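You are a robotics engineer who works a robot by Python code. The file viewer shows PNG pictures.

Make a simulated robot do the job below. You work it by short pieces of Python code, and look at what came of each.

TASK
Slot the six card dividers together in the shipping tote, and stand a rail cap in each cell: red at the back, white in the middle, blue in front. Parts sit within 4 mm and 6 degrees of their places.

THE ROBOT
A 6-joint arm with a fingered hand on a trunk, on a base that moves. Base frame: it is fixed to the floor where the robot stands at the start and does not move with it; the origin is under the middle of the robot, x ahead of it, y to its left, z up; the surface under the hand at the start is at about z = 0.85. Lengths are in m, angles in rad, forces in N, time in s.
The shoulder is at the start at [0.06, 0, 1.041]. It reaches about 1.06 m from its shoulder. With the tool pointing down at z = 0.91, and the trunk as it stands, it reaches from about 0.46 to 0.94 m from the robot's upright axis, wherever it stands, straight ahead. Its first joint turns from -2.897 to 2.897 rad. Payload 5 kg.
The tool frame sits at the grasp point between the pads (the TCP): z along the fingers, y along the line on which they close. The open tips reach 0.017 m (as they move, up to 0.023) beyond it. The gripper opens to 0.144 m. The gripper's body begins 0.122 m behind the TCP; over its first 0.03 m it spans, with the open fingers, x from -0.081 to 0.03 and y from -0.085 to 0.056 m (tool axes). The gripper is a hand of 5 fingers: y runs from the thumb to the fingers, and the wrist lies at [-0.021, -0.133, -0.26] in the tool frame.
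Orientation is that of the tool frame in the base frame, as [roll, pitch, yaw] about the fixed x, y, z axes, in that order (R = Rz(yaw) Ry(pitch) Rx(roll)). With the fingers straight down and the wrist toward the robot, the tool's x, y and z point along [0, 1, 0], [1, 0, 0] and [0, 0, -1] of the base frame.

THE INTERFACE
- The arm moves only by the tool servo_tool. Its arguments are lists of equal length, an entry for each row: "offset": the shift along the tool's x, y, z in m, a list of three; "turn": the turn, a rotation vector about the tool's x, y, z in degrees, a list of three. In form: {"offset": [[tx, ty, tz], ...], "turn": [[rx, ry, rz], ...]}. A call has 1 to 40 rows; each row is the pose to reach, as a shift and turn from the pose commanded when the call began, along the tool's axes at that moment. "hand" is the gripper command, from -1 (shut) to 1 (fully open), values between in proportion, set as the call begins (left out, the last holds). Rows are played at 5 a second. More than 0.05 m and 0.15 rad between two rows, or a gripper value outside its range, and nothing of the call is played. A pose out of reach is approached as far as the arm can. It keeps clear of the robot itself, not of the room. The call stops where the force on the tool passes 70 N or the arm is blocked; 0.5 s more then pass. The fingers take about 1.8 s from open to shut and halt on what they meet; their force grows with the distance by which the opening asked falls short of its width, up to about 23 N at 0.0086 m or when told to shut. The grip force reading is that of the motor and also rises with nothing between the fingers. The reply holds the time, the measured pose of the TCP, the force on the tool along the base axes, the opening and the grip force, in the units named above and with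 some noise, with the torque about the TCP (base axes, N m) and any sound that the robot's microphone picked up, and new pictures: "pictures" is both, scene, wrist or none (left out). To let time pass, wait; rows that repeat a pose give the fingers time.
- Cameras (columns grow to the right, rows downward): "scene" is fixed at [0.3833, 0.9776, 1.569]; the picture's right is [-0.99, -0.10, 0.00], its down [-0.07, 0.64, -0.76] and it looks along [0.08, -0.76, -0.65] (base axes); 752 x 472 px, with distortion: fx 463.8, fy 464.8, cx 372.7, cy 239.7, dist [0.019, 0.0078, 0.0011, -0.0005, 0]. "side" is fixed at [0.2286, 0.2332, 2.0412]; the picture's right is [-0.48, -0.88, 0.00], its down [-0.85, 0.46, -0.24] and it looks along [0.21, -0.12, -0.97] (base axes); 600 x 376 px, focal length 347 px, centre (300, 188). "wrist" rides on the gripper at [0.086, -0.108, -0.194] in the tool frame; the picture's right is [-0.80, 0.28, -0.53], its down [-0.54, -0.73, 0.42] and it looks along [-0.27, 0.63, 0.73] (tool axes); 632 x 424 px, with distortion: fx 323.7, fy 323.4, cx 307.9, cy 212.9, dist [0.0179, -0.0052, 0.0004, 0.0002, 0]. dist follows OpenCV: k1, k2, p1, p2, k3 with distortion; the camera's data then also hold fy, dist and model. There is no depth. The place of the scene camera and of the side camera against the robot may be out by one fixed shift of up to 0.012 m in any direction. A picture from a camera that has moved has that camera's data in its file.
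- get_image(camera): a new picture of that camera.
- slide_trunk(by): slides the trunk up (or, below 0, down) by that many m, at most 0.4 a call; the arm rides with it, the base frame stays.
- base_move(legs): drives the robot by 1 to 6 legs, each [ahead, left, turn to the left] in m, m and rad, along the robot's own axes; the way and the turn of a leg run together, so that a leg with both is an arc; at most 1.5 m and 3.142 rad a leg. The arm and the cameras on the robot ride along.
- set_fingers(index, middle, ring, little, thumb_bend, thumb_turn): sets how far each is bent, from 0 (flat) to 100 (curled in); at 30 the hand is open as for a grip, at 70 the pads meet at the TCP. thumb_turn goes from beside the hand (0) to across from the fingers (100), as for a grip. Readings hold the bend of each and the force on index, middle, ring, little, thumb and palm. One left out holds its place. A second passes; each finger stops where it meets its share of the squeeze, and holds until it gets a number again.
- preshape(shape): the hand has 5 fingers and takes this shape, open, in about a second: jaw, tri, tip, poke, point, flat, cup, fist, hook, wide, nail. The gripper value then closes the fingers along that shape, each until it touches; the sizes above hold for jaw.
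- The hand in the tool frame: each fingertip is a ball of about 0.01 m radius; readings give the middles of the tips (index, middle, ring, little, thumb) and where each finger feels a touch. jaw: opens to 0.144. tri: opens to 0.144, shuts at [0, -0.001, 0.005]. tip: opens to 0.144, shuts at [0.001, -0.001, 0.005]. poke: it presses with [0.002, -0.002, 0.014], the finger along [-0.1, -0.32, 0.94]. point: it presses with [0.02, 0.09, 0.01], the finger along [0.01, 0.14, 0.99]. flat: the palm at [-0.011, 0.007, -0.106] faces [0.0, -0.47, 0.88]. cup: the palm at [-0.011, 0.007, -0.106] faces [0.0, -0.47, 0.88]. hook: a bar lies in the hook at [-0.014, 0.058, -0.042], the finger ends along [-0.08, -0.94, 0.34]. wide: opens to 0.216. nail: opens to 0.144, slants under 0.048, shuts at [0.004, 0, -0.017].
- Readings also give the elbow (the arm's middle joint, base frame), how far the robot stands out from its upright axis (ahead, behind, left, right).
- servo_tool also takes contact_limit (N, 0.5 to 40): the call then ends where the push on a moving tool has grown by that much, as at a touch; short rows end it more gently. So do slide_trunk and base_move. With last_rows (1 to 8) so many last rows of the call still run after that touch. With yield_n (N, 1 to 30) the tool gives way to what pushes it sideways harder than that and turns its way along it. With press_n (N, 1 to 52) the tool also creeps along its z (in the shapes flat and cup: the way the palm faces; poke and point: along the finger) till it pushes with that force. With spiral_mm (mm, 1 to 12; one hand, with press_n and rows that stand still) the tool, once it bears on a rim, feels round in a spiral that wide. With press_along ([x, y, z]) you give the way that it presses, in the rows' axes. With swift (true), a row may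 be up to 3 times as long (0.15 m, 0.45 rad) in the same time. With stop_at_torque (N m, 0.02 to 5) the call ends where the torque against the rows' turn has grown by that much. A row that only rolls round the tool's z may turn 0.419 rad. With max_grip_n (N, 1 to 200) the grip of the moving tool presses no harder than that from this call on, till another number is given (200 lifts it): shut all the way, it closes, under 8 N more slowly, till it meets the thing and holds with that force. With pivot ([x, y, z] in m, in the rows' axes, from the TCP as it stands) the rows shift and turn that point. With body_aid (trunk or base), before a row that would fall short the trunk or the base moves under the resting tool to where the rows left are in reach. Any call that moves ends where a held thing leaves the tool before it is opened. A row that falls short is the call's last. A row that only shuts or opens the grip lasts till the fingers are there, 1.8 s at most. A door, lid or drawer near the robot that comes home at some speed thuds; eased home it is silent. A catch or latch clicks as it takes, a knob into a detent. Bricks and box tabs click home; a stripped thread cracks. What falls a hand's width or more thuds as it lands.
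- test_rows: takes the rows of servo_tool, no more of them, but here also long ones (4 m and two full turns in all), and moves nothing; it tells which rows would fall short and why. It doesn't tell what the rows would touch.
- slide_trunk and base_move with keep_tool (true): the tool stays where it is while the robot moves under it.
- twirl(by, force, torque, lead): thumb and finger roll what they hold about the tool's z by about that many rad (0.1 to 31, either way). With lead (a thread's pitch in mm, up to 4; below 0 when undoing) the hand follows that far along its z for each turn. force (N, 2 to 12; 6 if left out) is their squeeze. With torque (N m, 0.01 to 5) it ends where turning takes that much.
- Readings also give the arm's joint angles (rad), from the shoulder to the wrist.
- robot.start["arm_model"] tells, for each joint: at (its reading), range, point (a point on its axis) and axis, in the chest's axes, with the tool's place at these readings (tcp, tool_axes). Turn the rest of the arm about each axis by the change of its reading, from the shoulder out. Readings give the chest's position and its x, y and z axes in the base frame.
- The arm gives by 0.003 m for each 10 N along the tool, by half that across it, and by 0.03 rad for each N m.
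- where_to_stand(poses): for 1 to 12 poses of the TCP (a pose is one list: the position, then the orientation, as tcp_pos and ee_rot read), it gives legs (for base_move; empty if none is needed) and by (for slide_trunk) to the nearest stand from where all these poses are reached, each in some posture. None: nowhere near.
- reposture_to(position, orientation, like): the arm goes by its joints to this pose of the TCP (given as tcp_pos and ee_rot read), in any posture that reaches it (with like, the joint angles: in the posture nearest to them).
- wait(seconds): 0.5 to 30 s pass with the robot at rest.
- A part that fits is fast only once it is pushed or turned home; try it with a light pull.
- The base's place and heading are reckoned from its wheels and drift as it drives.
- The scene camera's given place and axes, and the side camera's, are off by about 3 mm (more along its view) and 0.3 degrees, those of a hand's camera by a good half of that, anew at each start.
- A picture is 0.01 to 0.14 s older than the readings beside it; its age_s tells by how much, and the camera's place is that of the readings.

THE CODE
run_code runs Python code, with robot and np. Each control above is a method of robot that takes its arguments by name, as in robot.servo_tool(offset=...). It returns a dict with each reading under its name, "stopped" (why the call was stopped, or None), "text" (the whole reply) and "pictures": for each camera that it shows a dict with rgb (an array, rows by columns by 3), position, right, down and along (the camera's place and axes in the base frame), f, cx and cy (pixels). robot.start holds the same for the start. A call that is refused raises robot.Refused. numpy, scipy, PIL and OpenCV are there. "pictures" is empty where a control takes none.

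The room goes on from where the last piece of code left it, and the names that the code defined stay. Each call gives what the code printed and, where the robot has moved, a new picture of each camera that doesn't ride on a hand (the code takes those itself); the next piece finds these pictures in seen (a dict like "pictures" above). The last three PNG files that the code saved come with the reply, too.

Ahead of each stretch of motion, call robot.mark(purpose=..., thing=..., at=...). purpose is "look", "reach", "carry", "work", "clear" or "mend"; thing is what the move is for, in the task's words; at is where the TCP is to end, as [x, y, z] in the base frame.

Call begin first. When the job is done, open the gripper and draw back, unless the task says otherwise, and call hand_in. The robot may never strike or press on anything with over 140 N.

Request:
begin()

```text
The code runs in /workdir/runs/start0.
clock: 0.0
tcp_pos: [0.4088, -0.1998, 1.1133]
ee_rot: [-3.141, -0.002, 1.57]
force: [-0.9, -0.1, 0.8]
wrist_torque: [0.0, -0.02, 0.02]
opening: 0.1435
gripper_force: 0.0
shape: jaw
bend: [30.0, 30.0, 30.0, 30.0, 30.0, 97.0]
finger forces: [0.0, 0.0, 0.0, 0.1, 0.1, 0.0]
fingertips: [[0.0089, 0.0805, 0.0052], [-0.0157, 0.0823, 0.0061], [-0.0385, 0.0827, -0.0007], [-0.0612, 0.0798, -0.0259], [0.0006, -0.0829, 0.003]]
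joint angles: [0.801, -0.403, 0.0, 2.087, 0.188, 1.222, -1.312]
elbow: [-0.0112, 0.0739, 1.3825]
trunk travel left (down, up): [-0.45, 0.14]
robot x, y, heading: [-0.0002, 0.0032, -0.001]
stands out: [0.516, 0.319, 0.319, 0.319]
chest position: [0.0006, -0.0002, 1.0408]
chest axes: [[1.0, 0.0, -0.0001], [0.0, 1.0, -0.0001], [0.0001, 0.0001, 1.0]]
at 0 s; pictures: scene, side
```

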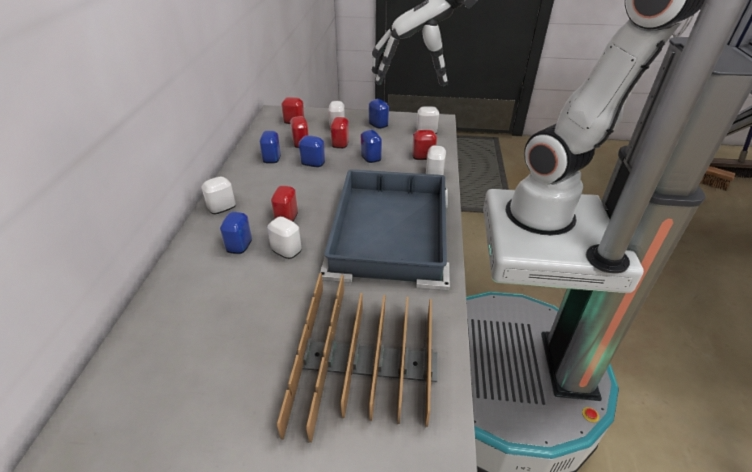

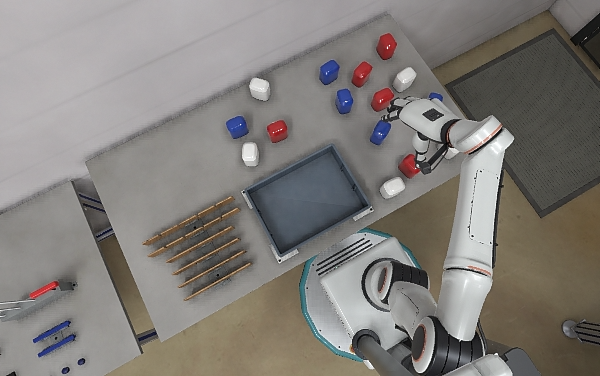

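```python
import json, cv2
from PIL import Image
def short(d):
    for k,v in d.items():
        if k=='pictures':
            for c,p in v.items():
                print(c,{a:(b if a!='rgb' else b.shape) for a,b in p.items()})
        else: print(k,':',v)
short(robot.start)
print([m for m in dir(robot) if not m.startswith('_')])
for c in ['scene','side']:
    im=robot.start['pictures'][c]['rgb']
    Image.fromarray(im).resize((im.shape[1]*2,im.shape[0]*2),Image.LANCZOS).save(c+'2.png')
r=robot.get_image(camera='wrist')
short(r)
```

```text
stopped : None
text : clock: 0.0
tcp_pos: [0.4088, -0.1998, 1.1133]
ee_rot: [-3.141, -0.002, 1.57]
force: [-0.9, -0.1, 0.8]
wrist_torque: [0.0, -0.02, 0.02]
opening: 0.1435
gripper_force: 0.0
shape: jaw
bend: [30.0, 30.0, 30.0, 30.0, 30.0, 97.0]
finger forces: [0.0, 0.0, 0.0, 0.1, 0.1, 0.0]
fingertips: [[0.0089, 0.0805, 0.0052], [-0.0157, 0.0823, 0.0061], [-0.0385, 0.0827, -0.0007], [-0.0612, 0.0798, -0.0259], [0.0006, -0.0829, 0.003]]
joint angles: [0.801, -0.403, 0.0, 2.087, 0.188, 1.222, -1.312]
elbow: [-0.0112, 0.0739, 1.3825]
trunk travel left (down, up): [-0.45, 0.14]
robot x, y, heading: [-0.0002, 0.0032, -0.001]
stands out: [0.516, 0.319, 0.319, 0.319]
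chest position: [0.0006, -0.0002, 1.0408]
chest axes: [[1.0, 0.0, -0.0001], [0.0, 1.0, -0.0001], [0.0001, 0.0001, 1.0]]
clock : 0.0
tcp_pos : [0.4088, -0.1998, 1.1133]
ee_rot : [-3.141, -0.002, 1.57]
force : [-0.9, -0.1, 0.8]
wrist_torque : [0.0, -0.02, 0.02]
opening : 0.1435
gripper_force : 0.0
shape : jaw
bend : [30.0, 30.0, 30.0, 30.0, 30.0, 97.0]
finger forces : [0.0, 0.0, 0.0, 0.1, 0.1, 0.0]
fingertips : [[0.0089, 0.0805, 0.0052], [-0.0157, 0.0823, 0.0061], [-0.0385, 0.0827, -0.0007], [-0.0612, 0.0798, -0.0259], [0.0006, -0.0829, 0.003]]
joint angles : [0.801, -0.403, 0.0, 2.087, 0.188, 1.222, -1.312]
elbow : [-0.0112, 0.0739, 1.3825]
trunk travel left (down, up) : [-0.45, 0.14]
robot x, y, heading : [-0.0002, 0.0032, -0.001]
stands out : [0.516, 0.319, 0.319, 0.319]
chest position : [0.0006, -0.0002, 1.0408]
chest axes : [[1.0, 0.0, -0.0001], [0.0, 1.0, -0.0001], [0.0001, 0.0001, 1.0]]
scene {'position': array([0.3833, 0.9776, 1.569 ]), 'right': array([-0.9948, -0.1017,  0.    ]), 'down': array([-0.0656,  0.6419, -0.764 ]), 'along': array([ 0.0777, -0.76  , -0.6452]), 'f': 463.8, 'cx': 372.7, 'cy': 239.7, 'fy': 464.8, 'dist': array([ 0.019 ,  0.0078,  0.0011, -0.0005,  0.    ]), 'model': 'radial', 'age_s': 0.025, 'rgb': (472, 752, 3)}
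wrist {'position': array([ 0.3006, -0.1156,  1.3081]), 'right': array([ 0.2823, -0.7966,  0.5345]), 'down': array([-0.7263, -0.5414, -0.4234]), 'along': array([ 0.6266, -0.2687, -0.7315]), 'f': 323.7, 'cx': 307.9, 'cy': 212.9, 'fy': 323.4, 'dist': array([ 0.0179, -0.0052,  0.0004,  0.0002,  0.    ]), 'model': 'radial', 'age_s': 0.026, 'rgb': (424, 632, 3)}
side {'position': array([0.2286, 0.2332, 2.0412]), 'right': array([-0.4788, -0.8779,  0.    ]), 'down': array([-0.8521,  0.4647, -0.241 ]), 'along': array([ 0.2116, -0.1154, -0.9705]), 'f': 346.6, 'cx': 300.0, 'cy': 188.0, 'age_s': 0.036, 'rgb': (376, 600, 3)}
arm_model : {'at': [0.80146, -0.40247, 0.0, 2.08672, 0.18797, 1.22208, -1.31196], 'range': [[-2.86234, 2.86234], [-1.46608, 2.05949], [0.0, 0.0], [0.03491, 2.56563], [-2.86234, 2.86234], [-2.86234, 2.86234], [-3.00197, 3.00197]], 'point': [[0.0599, -0.0001, -0.1714], [0.0599, -0.0001, 0.0002], [0.031, 0.0298, 0.0979], [-0.0115, 0.0736, 0.341], [0.0823, -0.0233, 0.3651], [0.2752, -0.2224, 0.3335], [0.3173, -0.2224, 0.2776]], 'axis': [[0.0001, 0.0001, -1.0], [0.7183, 0.6957, 0.0001], [0.0, 0.0, 0.0], [0.7183, 0.6957, 0.0001], [0.6912, -0.7137, -0.1131], [0.9695, 0.2216, 0.1044], [0.6019, 0.0, -0.7986]], 'slides': [False, False, False, False, False, False, False], 'tcp': [0.4085, -0.2011, 0.0734], 'tool_axes': [[0.0, 1.0, 0.0], [1.0, 0.0, 0.0001], [0.0001, 0.0, -1.0]]}
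['Refused', 'start']
stopped : None
text : taken
taken : 
wrist {'position': array([ 0.3006, -0.1156,  1.3081]), 'right': array([ 0.2823, -0.7966,  0.5345]), 'down': array([-0.7263, -0.5414, -0.4234]), 'along': array([ 0.6266, -0.2687, -0.7315]), 'f': 323.7, 'cx': 307.9, 'cy': 212.9, 'fy': 323.4, 'dist': array([ 0.0179, -0.0052,  0.0004,  0.0002,  0.    ]), 'model': 'radial', 'age_s': 0.026, 'rgb': (424, 632, 3)}
at 0 s; pictures: scene2.png, side2.png
```

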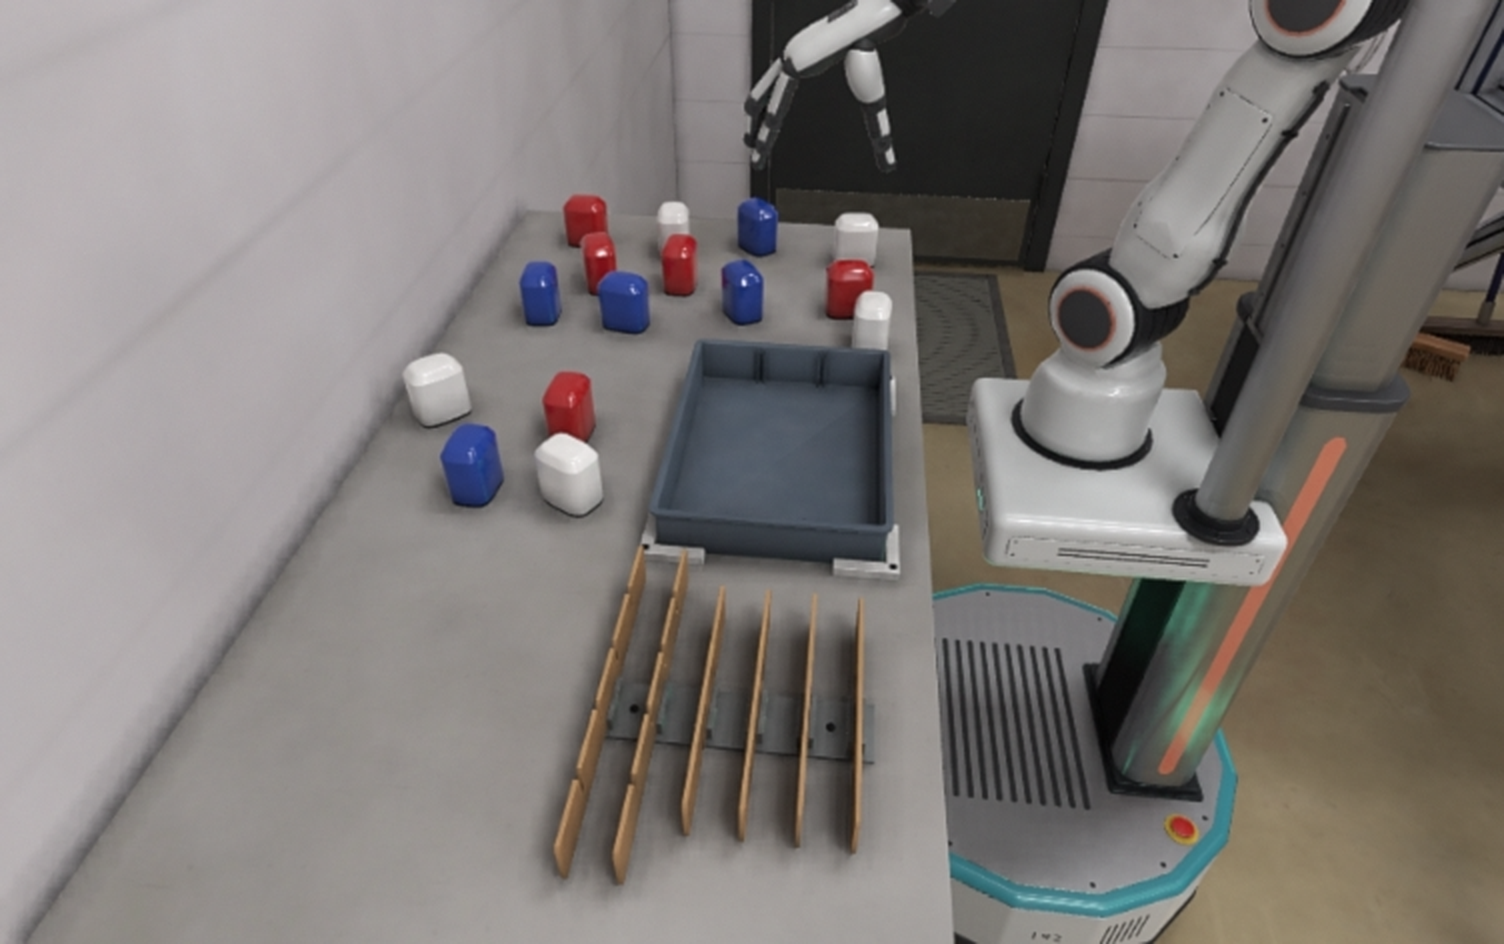

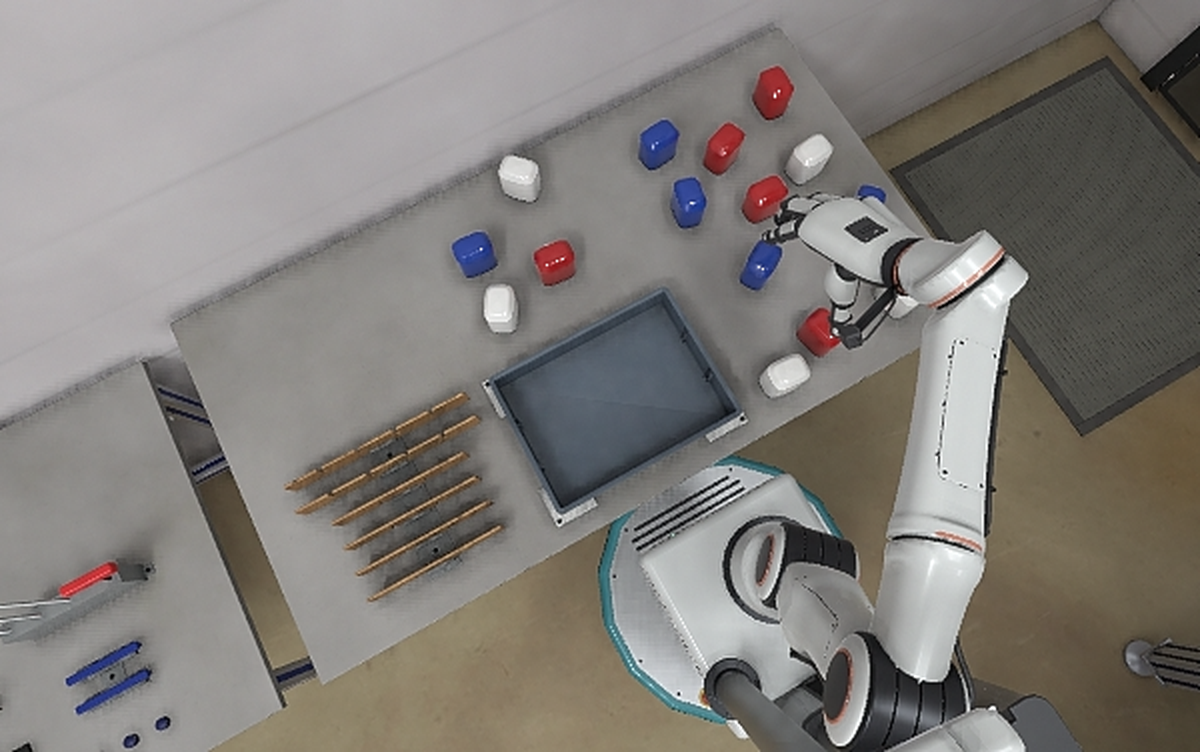

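```python
def grab(cam,n=6):
    ims=[];p=None
    for i in range(n):
        p=robot.get_image(camera=cam)['pictures'][cam]
        ims.append(p['rgb'].astype(np.float32))
    q=dict(p); q['rgb']=np.clip(np.mean(ims,0),0,255).astype(np.uint8); q['sd']=float(np.std(ims,0).mean())
    return q
S0=grab('scene'); D0=grab('side'); W0=grab('wrist')
print(S0['sd'],D0['sd'],W0['sd'])
def crop(p,box,scale,name,grid=0,gam=1.0):
    im=p['rgb'] if isinstance(p,dict) else p
    x0,y0,x1,y1=box
    c=im[y0:y1,x0:x1]
    if gam!=1.0: c=(255*(c/255.)**gam).astype(np.uint8)
    c=cv2.resize(c,None,fx=scale,fy=scale,interpolation=cv2.INTER_CUBIC)
    c=np.ascontiguousarray(c)
    if grid:
        for x in range((x0//grid+1)*grid,x1,grid):
            X=int((x-x0+0.5)*scale); cv2.line(c,(X,0),(X,8),(255,255,0),1); cv2.putText(c,str(x),(X-12,20),0,0.4,(255,255,0),1)
        for y in range((y0//grid+1)*grid,y1,grid):
            Y=int((y-y0+0.5)*scale); cv2.line(c,(0,Y),(8,Y),(255,255,0),1); cv2.putText(c,str(y),(10,Y+4),0,0.4,(255,255,0),1)
    if name: Image.fromarray(c).save(name)
    return c
crop(W0,(0,0,632,424),2,'w.png',50)
crop(S0,(300,155,470,300),7,'a.png',10,0.7)
crop(S0,(260,260,460,450),6,'b.png',10)
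```

```text
0.6675565242767334 0.6635079979896545 5.214989185333252
at 0 s; pictures: w.png, a.png, b.png
```

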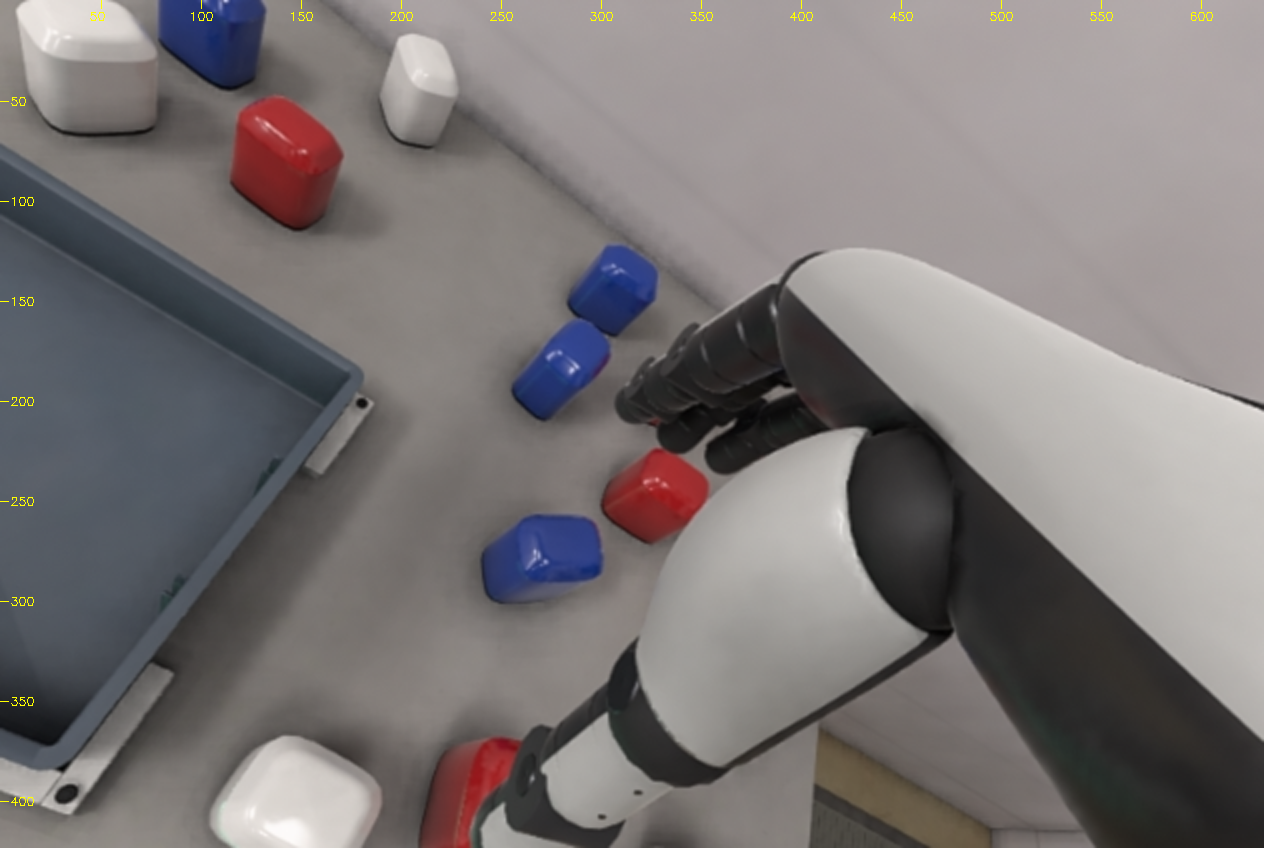

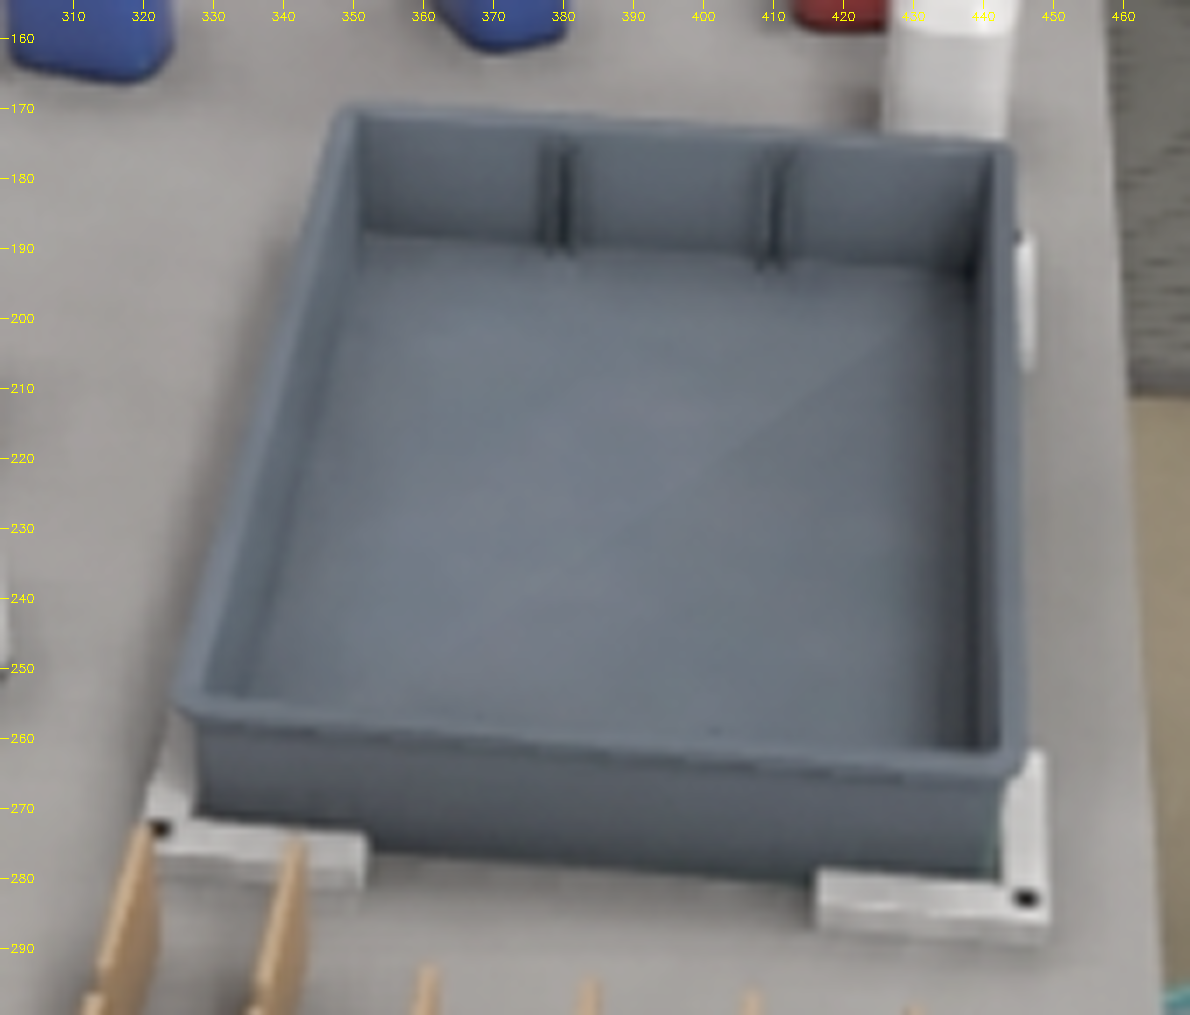

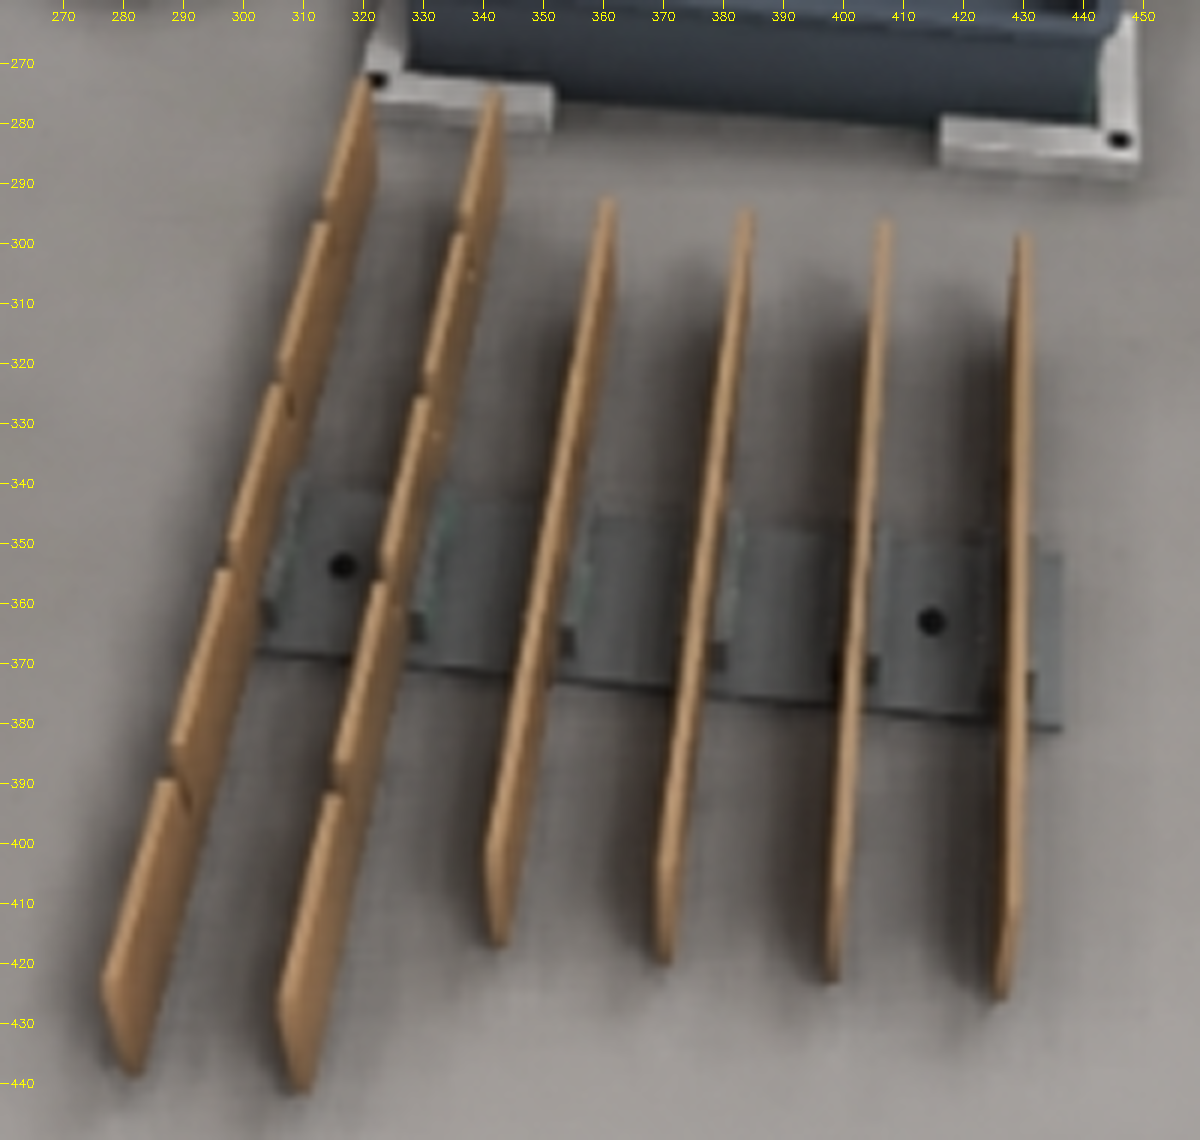

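```python
from scipy.spatial.transform import Rotation as Rot
from scipy.optimize import least_squares
np.set_printoptions(precision=4,suppress=True,linewidth=160)
def camR(p): 
    M=np.array([p['right'],p['down'],p['along']],float); U,_,Vt=np.linalg.svd(M); return U@Vt
def camK(p): return np.array([[p['f'],0,p['cx']],[0,p.get('fy',p['f']),p['cy']],[0,0,1.]])
def camD(p): return np.array(p.get('dist',np.zeros(5)),float)
def proj(p,X):
    X=np.atleast_2d(np.array(X,float)); Xc=(X-np.array(p['position']))@camR(p).T
    x=Xc[:,0]/Xc[:,2]; y=Xc[:,1]/Xc[:,2]; k1,k2,p1,p2,k3=camD(p); r2=x*x+y*y
    f=1+k1*r2+k2*r2*r2+k3*r2**3
    xd=x*f+2*p1*x*y+p2*(r2+2*x*x); yd=y*f+p1*(r2+2*y*y)+2*p2*x*y
    K=camK(p); return np.stack([K[0,0]*xd+K[0,2],K[1,1]*yd+K[1,2]],1)
def ray(p,uv):
    uv=np.atleast_2d(np.array(uv,float))
    n=cv2.undistortPoints(uv.reshape(-1,1,2),camK(p),camD(p)).reshape(-1,2)
    d=np.c_[n,np.ones(len(n))]@camR(p); return d/np.linalg.norm(d,axis=1,keepdims=True)
def onz(p,uv,z):
    d=ray(p,uv); o=np.array(p['position']); t=(z-o[2])/d[:,2]; return o+d*t[:,None]
def onplane(p,uv,p0,n):
    d=ray(p,uv); o=np.array(p['position']); t=((np.array(p0)-o)@np.array(n))/(d@np.array(n)); return o+d*t[:,None]
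def tri(obs):
    A=np.zeros((3,3));b=np.zeros(3)
    for p,uv in obs:
        d=ray(p,uv)[0]; M=np.eye(3)-np.outer(d,d); A+=M; b+=M@np.array(p['position'])
    X=np.linalg.solve(A,b); return X,[np.round(proj(p,X)[0]-uv,1) for p,uv in obs]
crop(D0,(230,135,385,270),8,'a.png',10,0.7)
crop(D0,(135,185,265,310),9,'b.png',10)
crop(W0,(0,160,210,424),4,'c.png',10,0.7)
```

```text
at 0 s; pictures: a.png, b.png, c.png
```

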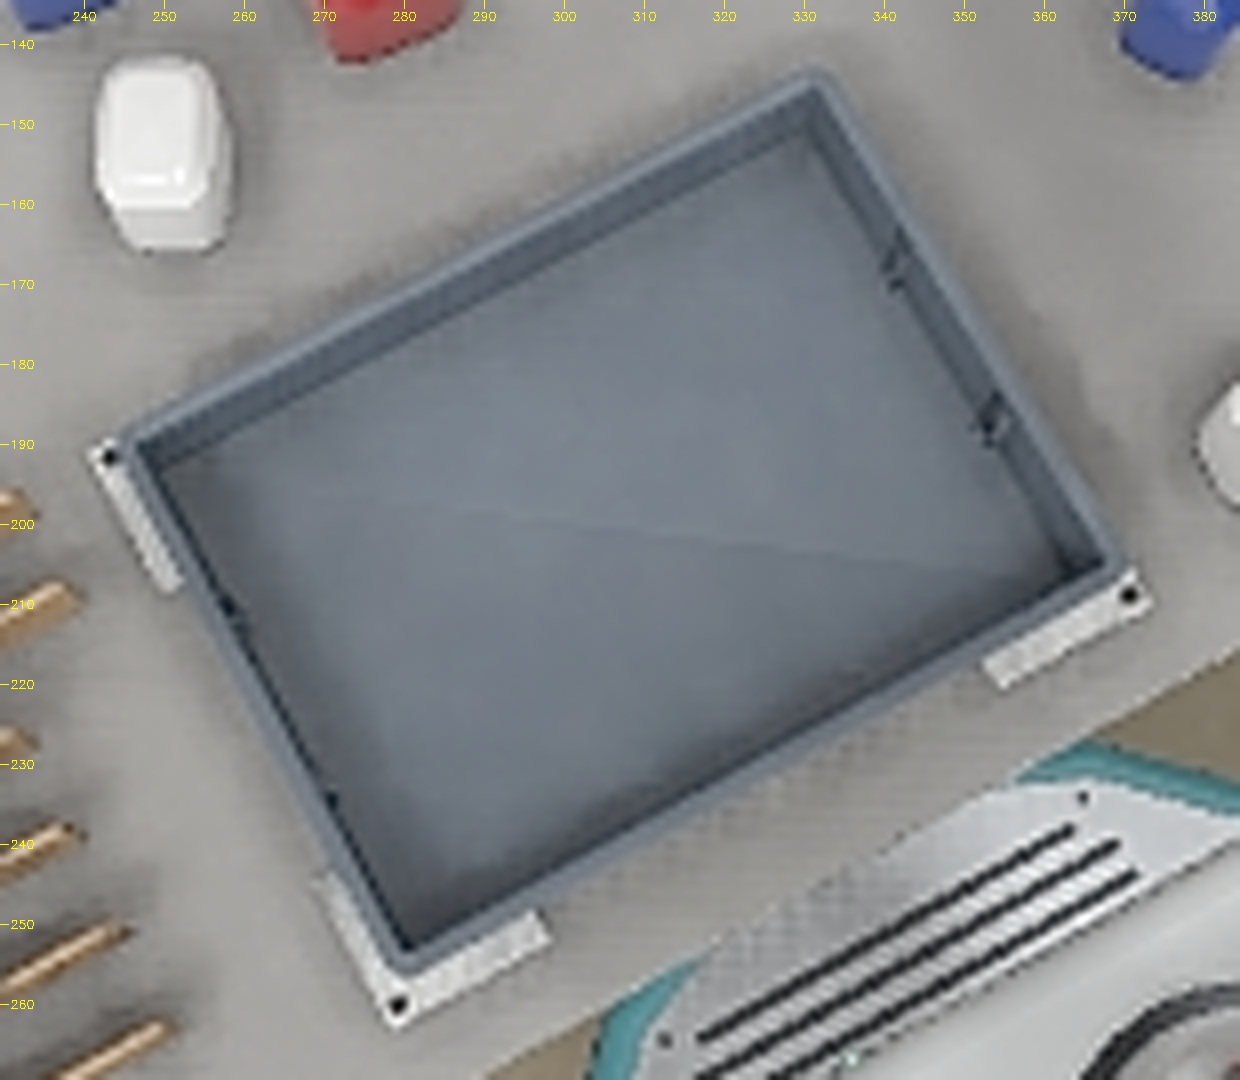

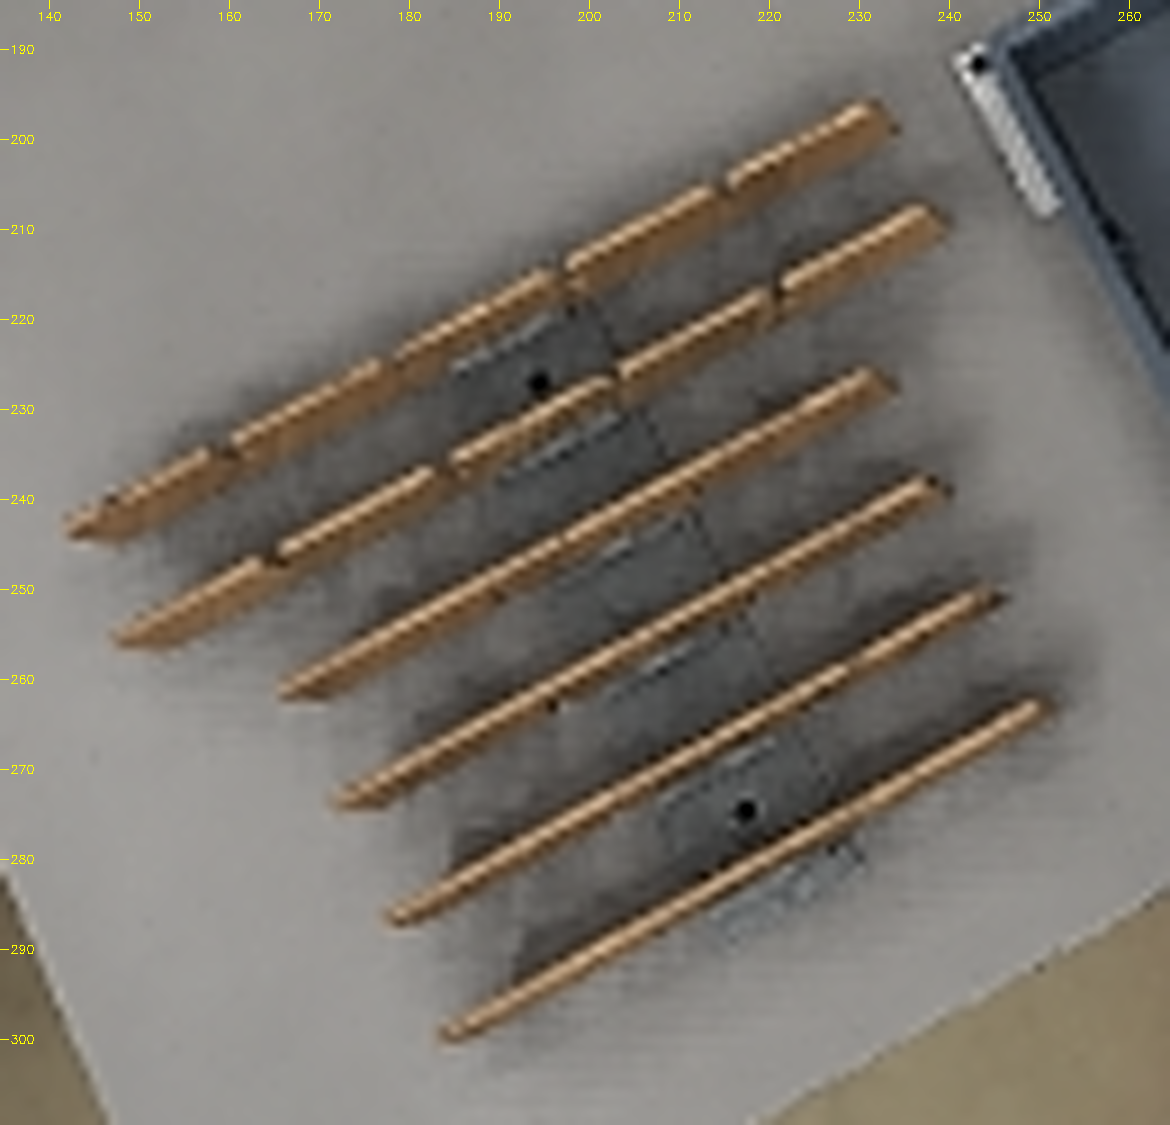

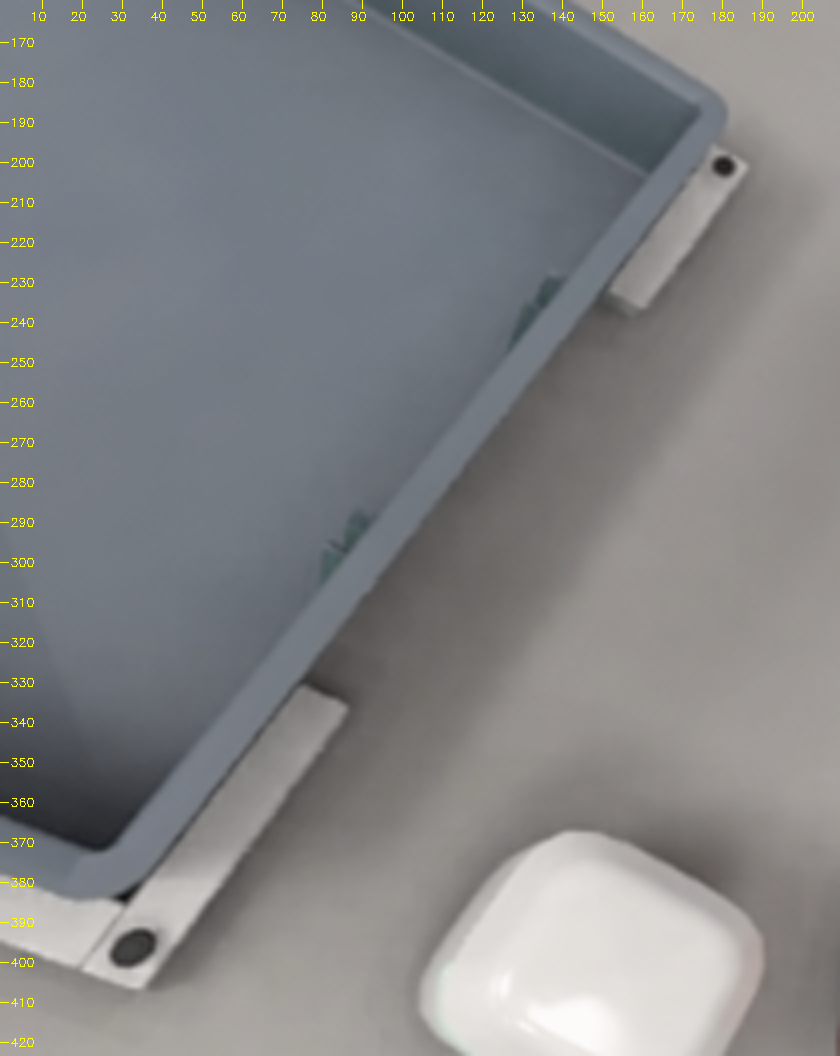

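```python
def c2(box,s,X,Y): return np.array([box[0]+X/s-0.5,box[1]+Y/s-0.5])
sa=lambda X,Y:c2((300,155),7,X,Y); sb=lambda X,Y:c2((260,260),6,X,Y)
da=lambda X,Y:c2((230,135),8,X,Y); db=lambda X,Y:c2((135,185),9,X,Y)
wa=lambda X,Y:c2((0,160),4,X,Y)
F={'screw++':[(S0,sa(160,828)),(D0,da(110,457))],
'screw-+':[(S0,sa(1026,898)),(D0,da(398,1005))],
'screw--':[(W0,wa(133,947)),(D0,da(1129,595))],
'rim++':[(S0,sa(200,697)),(D0,da(133,446))],
'rim-+':[(S0,sa(1000,750)),(D0,da(410,951))],
'rim+-':[(S0,sa(358,127)),(D0,da(812,86))],
'rim--':[(S0,sa(993,160)),(D0,da(1107,562))],
'rim+-w':[(S0,sa(358,127)),(W0,wa(701,104))],
'rim--w':[(S0,sa(993,160)),(W0,wa(108,853))],
'rackscrew+':[(S0,sb(343,566)),(D0,db(540,383))],
'rackscrew-':[(S0,sb(932,622)),(D0,db(746,811))],
'L1 y-':[(S0,sb(363,78)),(D0,db(868,106))],
'L1 y+':[(S0,sb(110,985)),(D0,db(68,524))],
'L2 y-':[(S0,sb(494,90)),(D0,db(924,210))],
'L2 y+':[(S0,sb(286,1003)),(D0,db(114,637))],
'S1 y-':[(S0,sb(608,200)),(D0,db(870,373))],
'S1 y+':[(S0,sb(493,858)),(D0,db(281,689))],
'S2 y-':[(S0,sb(746,211)),(D0,db(925,483))],
'S2 y+':[(S0,sb(666,873)),(D0,db(334,799))],
'S3 y-':[(S0,sb(885,222)),(D0,db(980,594))],
'S3 y+':[(S0,sb(838,890)),(D0,db(387,917))],
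'S4 y-':[(S0,sb(1025,234)),(D0,db(1040,707))],
'S4 y+':[(S0,sb(1014,905)),(D0,db(442,1035))],
}
for k,o in F.items():
    X,e=tri(o); print(k,X,e)
```

```text
screw++ [0.5658 0.2732 0.8688] [array([-0.6, -0.2]), array([0.2, 0.4])]
screw-+ [0.3001 0.2724 0.8647] [array([-0.5, -0.1]), array([0.1, 0.3])]
screw-- [ 0.2994 -0.0846  0.8688] [array([ 2.4, -4.8]), array([0.8, 0.9])]
rim++ [0.5526 0.2612 0.9134] [array([-0.6, -0.2]), array([0.2, 0.4])]
rim-+ [0.3129 0.2569 0.9104] [array([-0.9, -0.2]), array([0.2, 0.6])]
rim+- [ 0.5533 -0.0684  0.9103] [array([-1.6, -0.5]), array([0.5, 1.1])]
rim-- [ 0.3131 -0.0716  0.9085] [array([-1.4, -0.3]), array([0.4, 1.1])]
rim+-w [ 0.55   -0.0701  0.9082] [array([-0.2, -0.1]), array([-0.3,  0.3])]
rim--w [ 0.3092 -0.0722  0.9074] [array([0., 0.]), array([ 0., -0.])]
rackscrew+ [0.5379 0.4749 0.8604] [array([-0., -0.]), array([0., 0.])]
rackscrew- [0.3582 0.4744 0.8571] [array([0., 0.]), array([-0., -0.])]
L1 y- [0.5595 0.315  0.9106] [array([-0.5, -0.1]), array([0.1, 0.3])]
L1 y+ [0.5613 0.6363 0.9057] [array([0.2, 0. ]), array([-0. , -0.1])]
L2 y- [0.5149 0.3142 0.9085] [array([-0.4, -0.1]), array([0.1, 0.3])]
L2 y+ [0.5161 0.637  0.9063] [array([0.3, 0.1]), array([-0.1, -0.1])]
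S1 y- [0.4707 0.3583 0.9061] [array([-0.4, -0.1]), array([0.1, 0.2])]
S1 y+ [0.471  0.5922 0.9049] [array([0.3, 0.1]), array([-0.1, -0.1])]
S2 y- [0.4255 0.3583 0.9058] [array([-0.3, -0.1]), array([0.1, 0.2])]
S2 y+ [0.4264 0.5912 0.9039] [array([-0.1, -0. ]), array([0. , 0.1])]
S3 y- [0.3804 0.3585 0.9057] [array([-0.3, -0.1]), array([0.1, 0.2])]
S3 y+ [0.3811 0.5911 0.9033] [array([0.2, 0.1]), array([-0. , -0.1])]
S4 y- [0.3351 0.3575 0.9039] [array([-0.2, -0. ]), array([0. , 0.1])]
S4 y+ [0.3357 0.5904 0.9029] [array([0.2, 0.1]), array([-0. , -0.1])]
at 0 s; pictures: none, as the robot has not moved
```

```python
crop(S0,(245,85,460,185),6,'a.png',10,0.8)
crop(S0,(190,165,320,270),8,'b.png',10,0.8)
crop(D0,(215,20,470,210),5,'c.png',10,0.8)
```

```text
at 0 s; pictures: a.png, b.png, c.png
```

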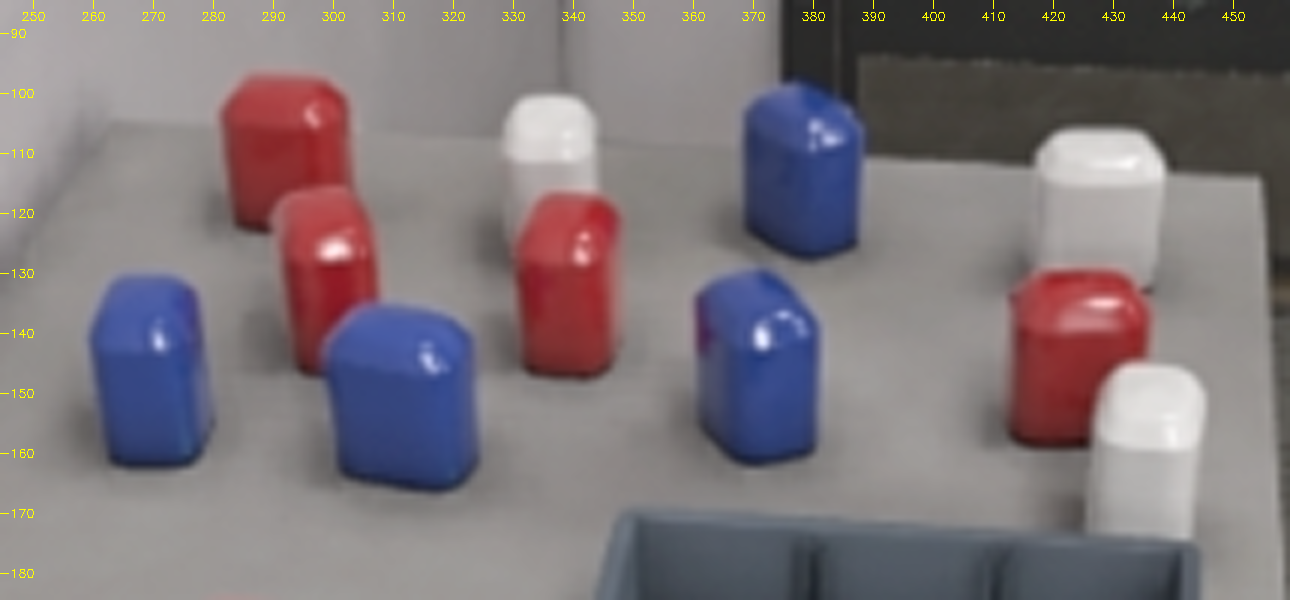

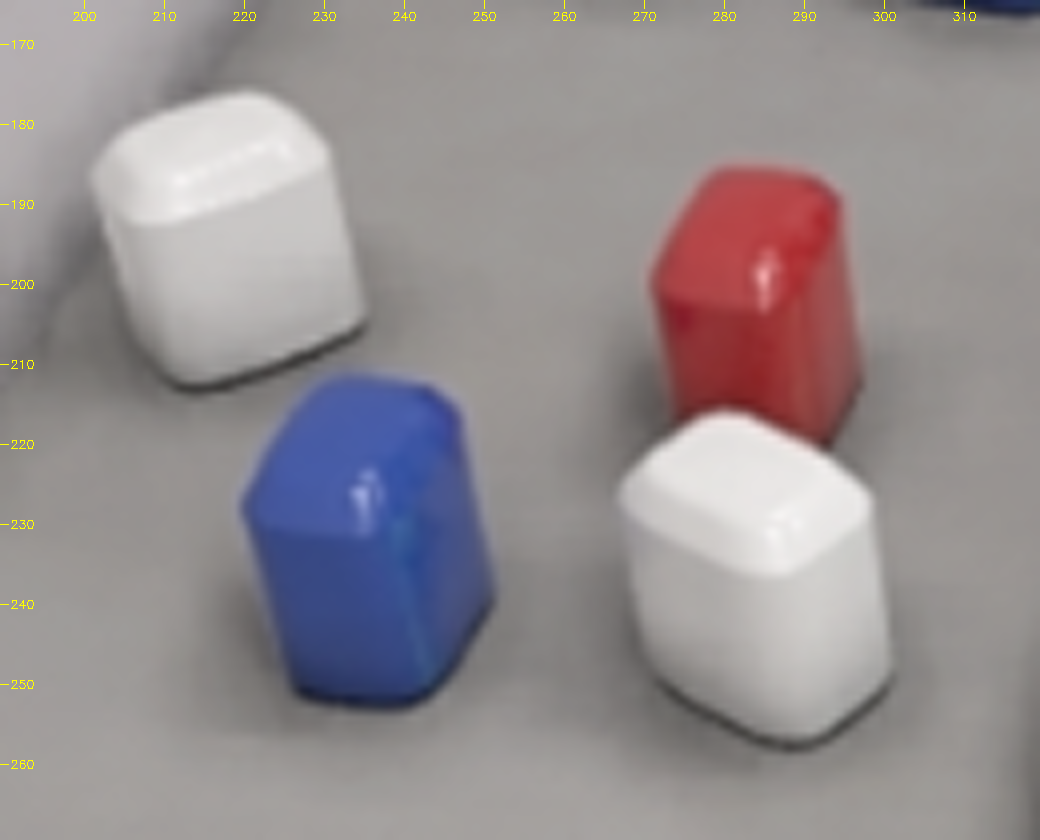

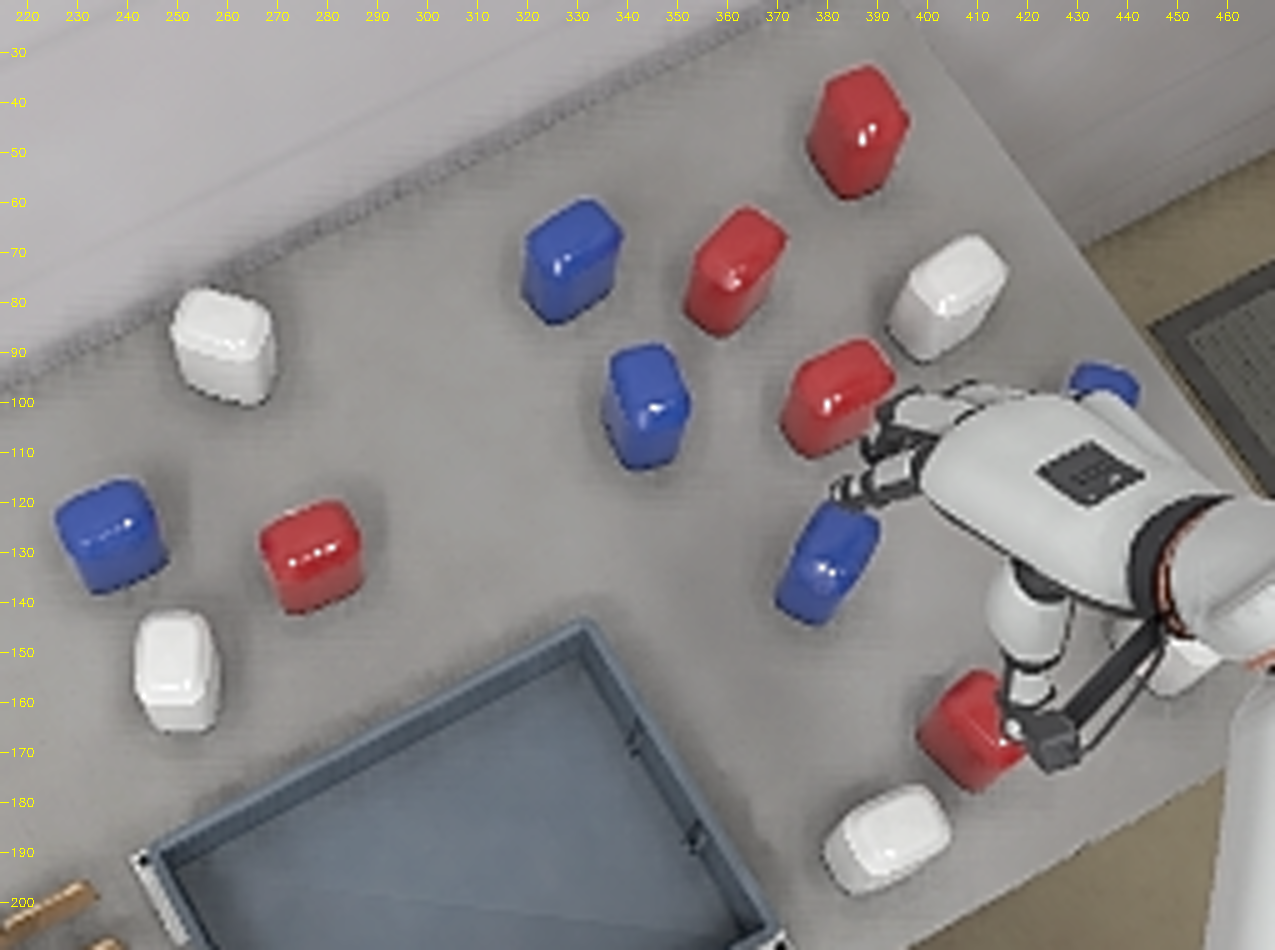

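```python
from scipy.spatial import ConvexHull
from scipy.ndimage import map_coordinates, gaussian_filter
sc=lambda X,Y:c2((245,85),6,X,Y); sd=lambda X,Y:c2((190,165),8,X,Y); dc=lambda X,Y:c2((215,20),5,X,Y)
# name: scene top centre, side top centre, direction of the long side in the side picture
C0={'W1':(sd(210,135),dc(222,315),(60,15)),'B1':(sd(355,435),dc(100,510),(55,-22)),'R1':(sd(750,220),dc(308,530),(55,-20)),'W2':(sd(745,475),dc(172,648),(2,-60)),
'B2':(sc(143,305),dc(575,232),(50,-35)),'B3':(sc(398,325),dc(650,380),(-15,-55)),'R2':(sc(323,210),dc(750,245),(35,-50)),'R3':(sc(285,93),dc(868,102),(-10,-55)),
'R4':(sc(572,220),dc(845,372),(50,-30)),'W3':(sc(550,115),dc(963,270),(45,-40)),'B4':(sc(758,300),dc(845,535),(25,-55)),'W4':(sc(1150,395),dc(902,820),(50,-30)),
'R5':(sc(1080,288),None,None),'W5':(sc(1100,148),None,None),'B5':(sc(803,108),None,None)}
caps={}
for k,(a,b,d) in C0.items():
    if b is not None:
        X,e=tri([(S0,a),(D0,b)])
        P=onz(D0,[b,b+np.array(d)/10],X[2]); v=P[1]-P[0]; yaw=np.arctan2(v[1],v[0])
    else:
        X=onz(S0,a,0.92)[0]; yaw={'R5':0,'W5':0,'B5':0.9}[k]
    yaw=(yaw+np.pi/2)%np.pi-np.pi/2
    caps[k]=np.array([X[0],X[1],yaw]); print(k,X,np.degrees(yaw).round())
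```

```text
W1 [0.8749 0.0447 0.9347] 46.0
B1 [0.7815 0.1866 0.9335] 85.0
R1 [0.6999 0.0672 0.9308] 83.0
W2 [0.6697 0.1882 0.929 ] -28.0
B2 [ 0.813  -0.2093  0.9325] -81.0
B3 [ 0.6846 -0.1959  0.9357] -16.0
R2 [ 0.7459 -0.3144  0.9336] -62.0
R3 [ 0.8007 -0.4499  0.9362] -23.0
R4 [ 0.6228 -0.3204  0.9331] -86.0
W3 [ 0.6513 -0.4358  0.9363] -76.0
B4 [ 0.5204 -0.2582  0.9255] -54.0
W4 [ 0.3291 -0.1832  0.9254] -88.0
R5 [ 0.3581 -0.2944  0.92  ] 0.0
W5 [ 0.3501 -0.4569  0.92  ] 0.0
B5 [ 0.5146 -0.4917  0.92  ] 52.0
at 0 s; pictures: none, as the robot has not moved
```

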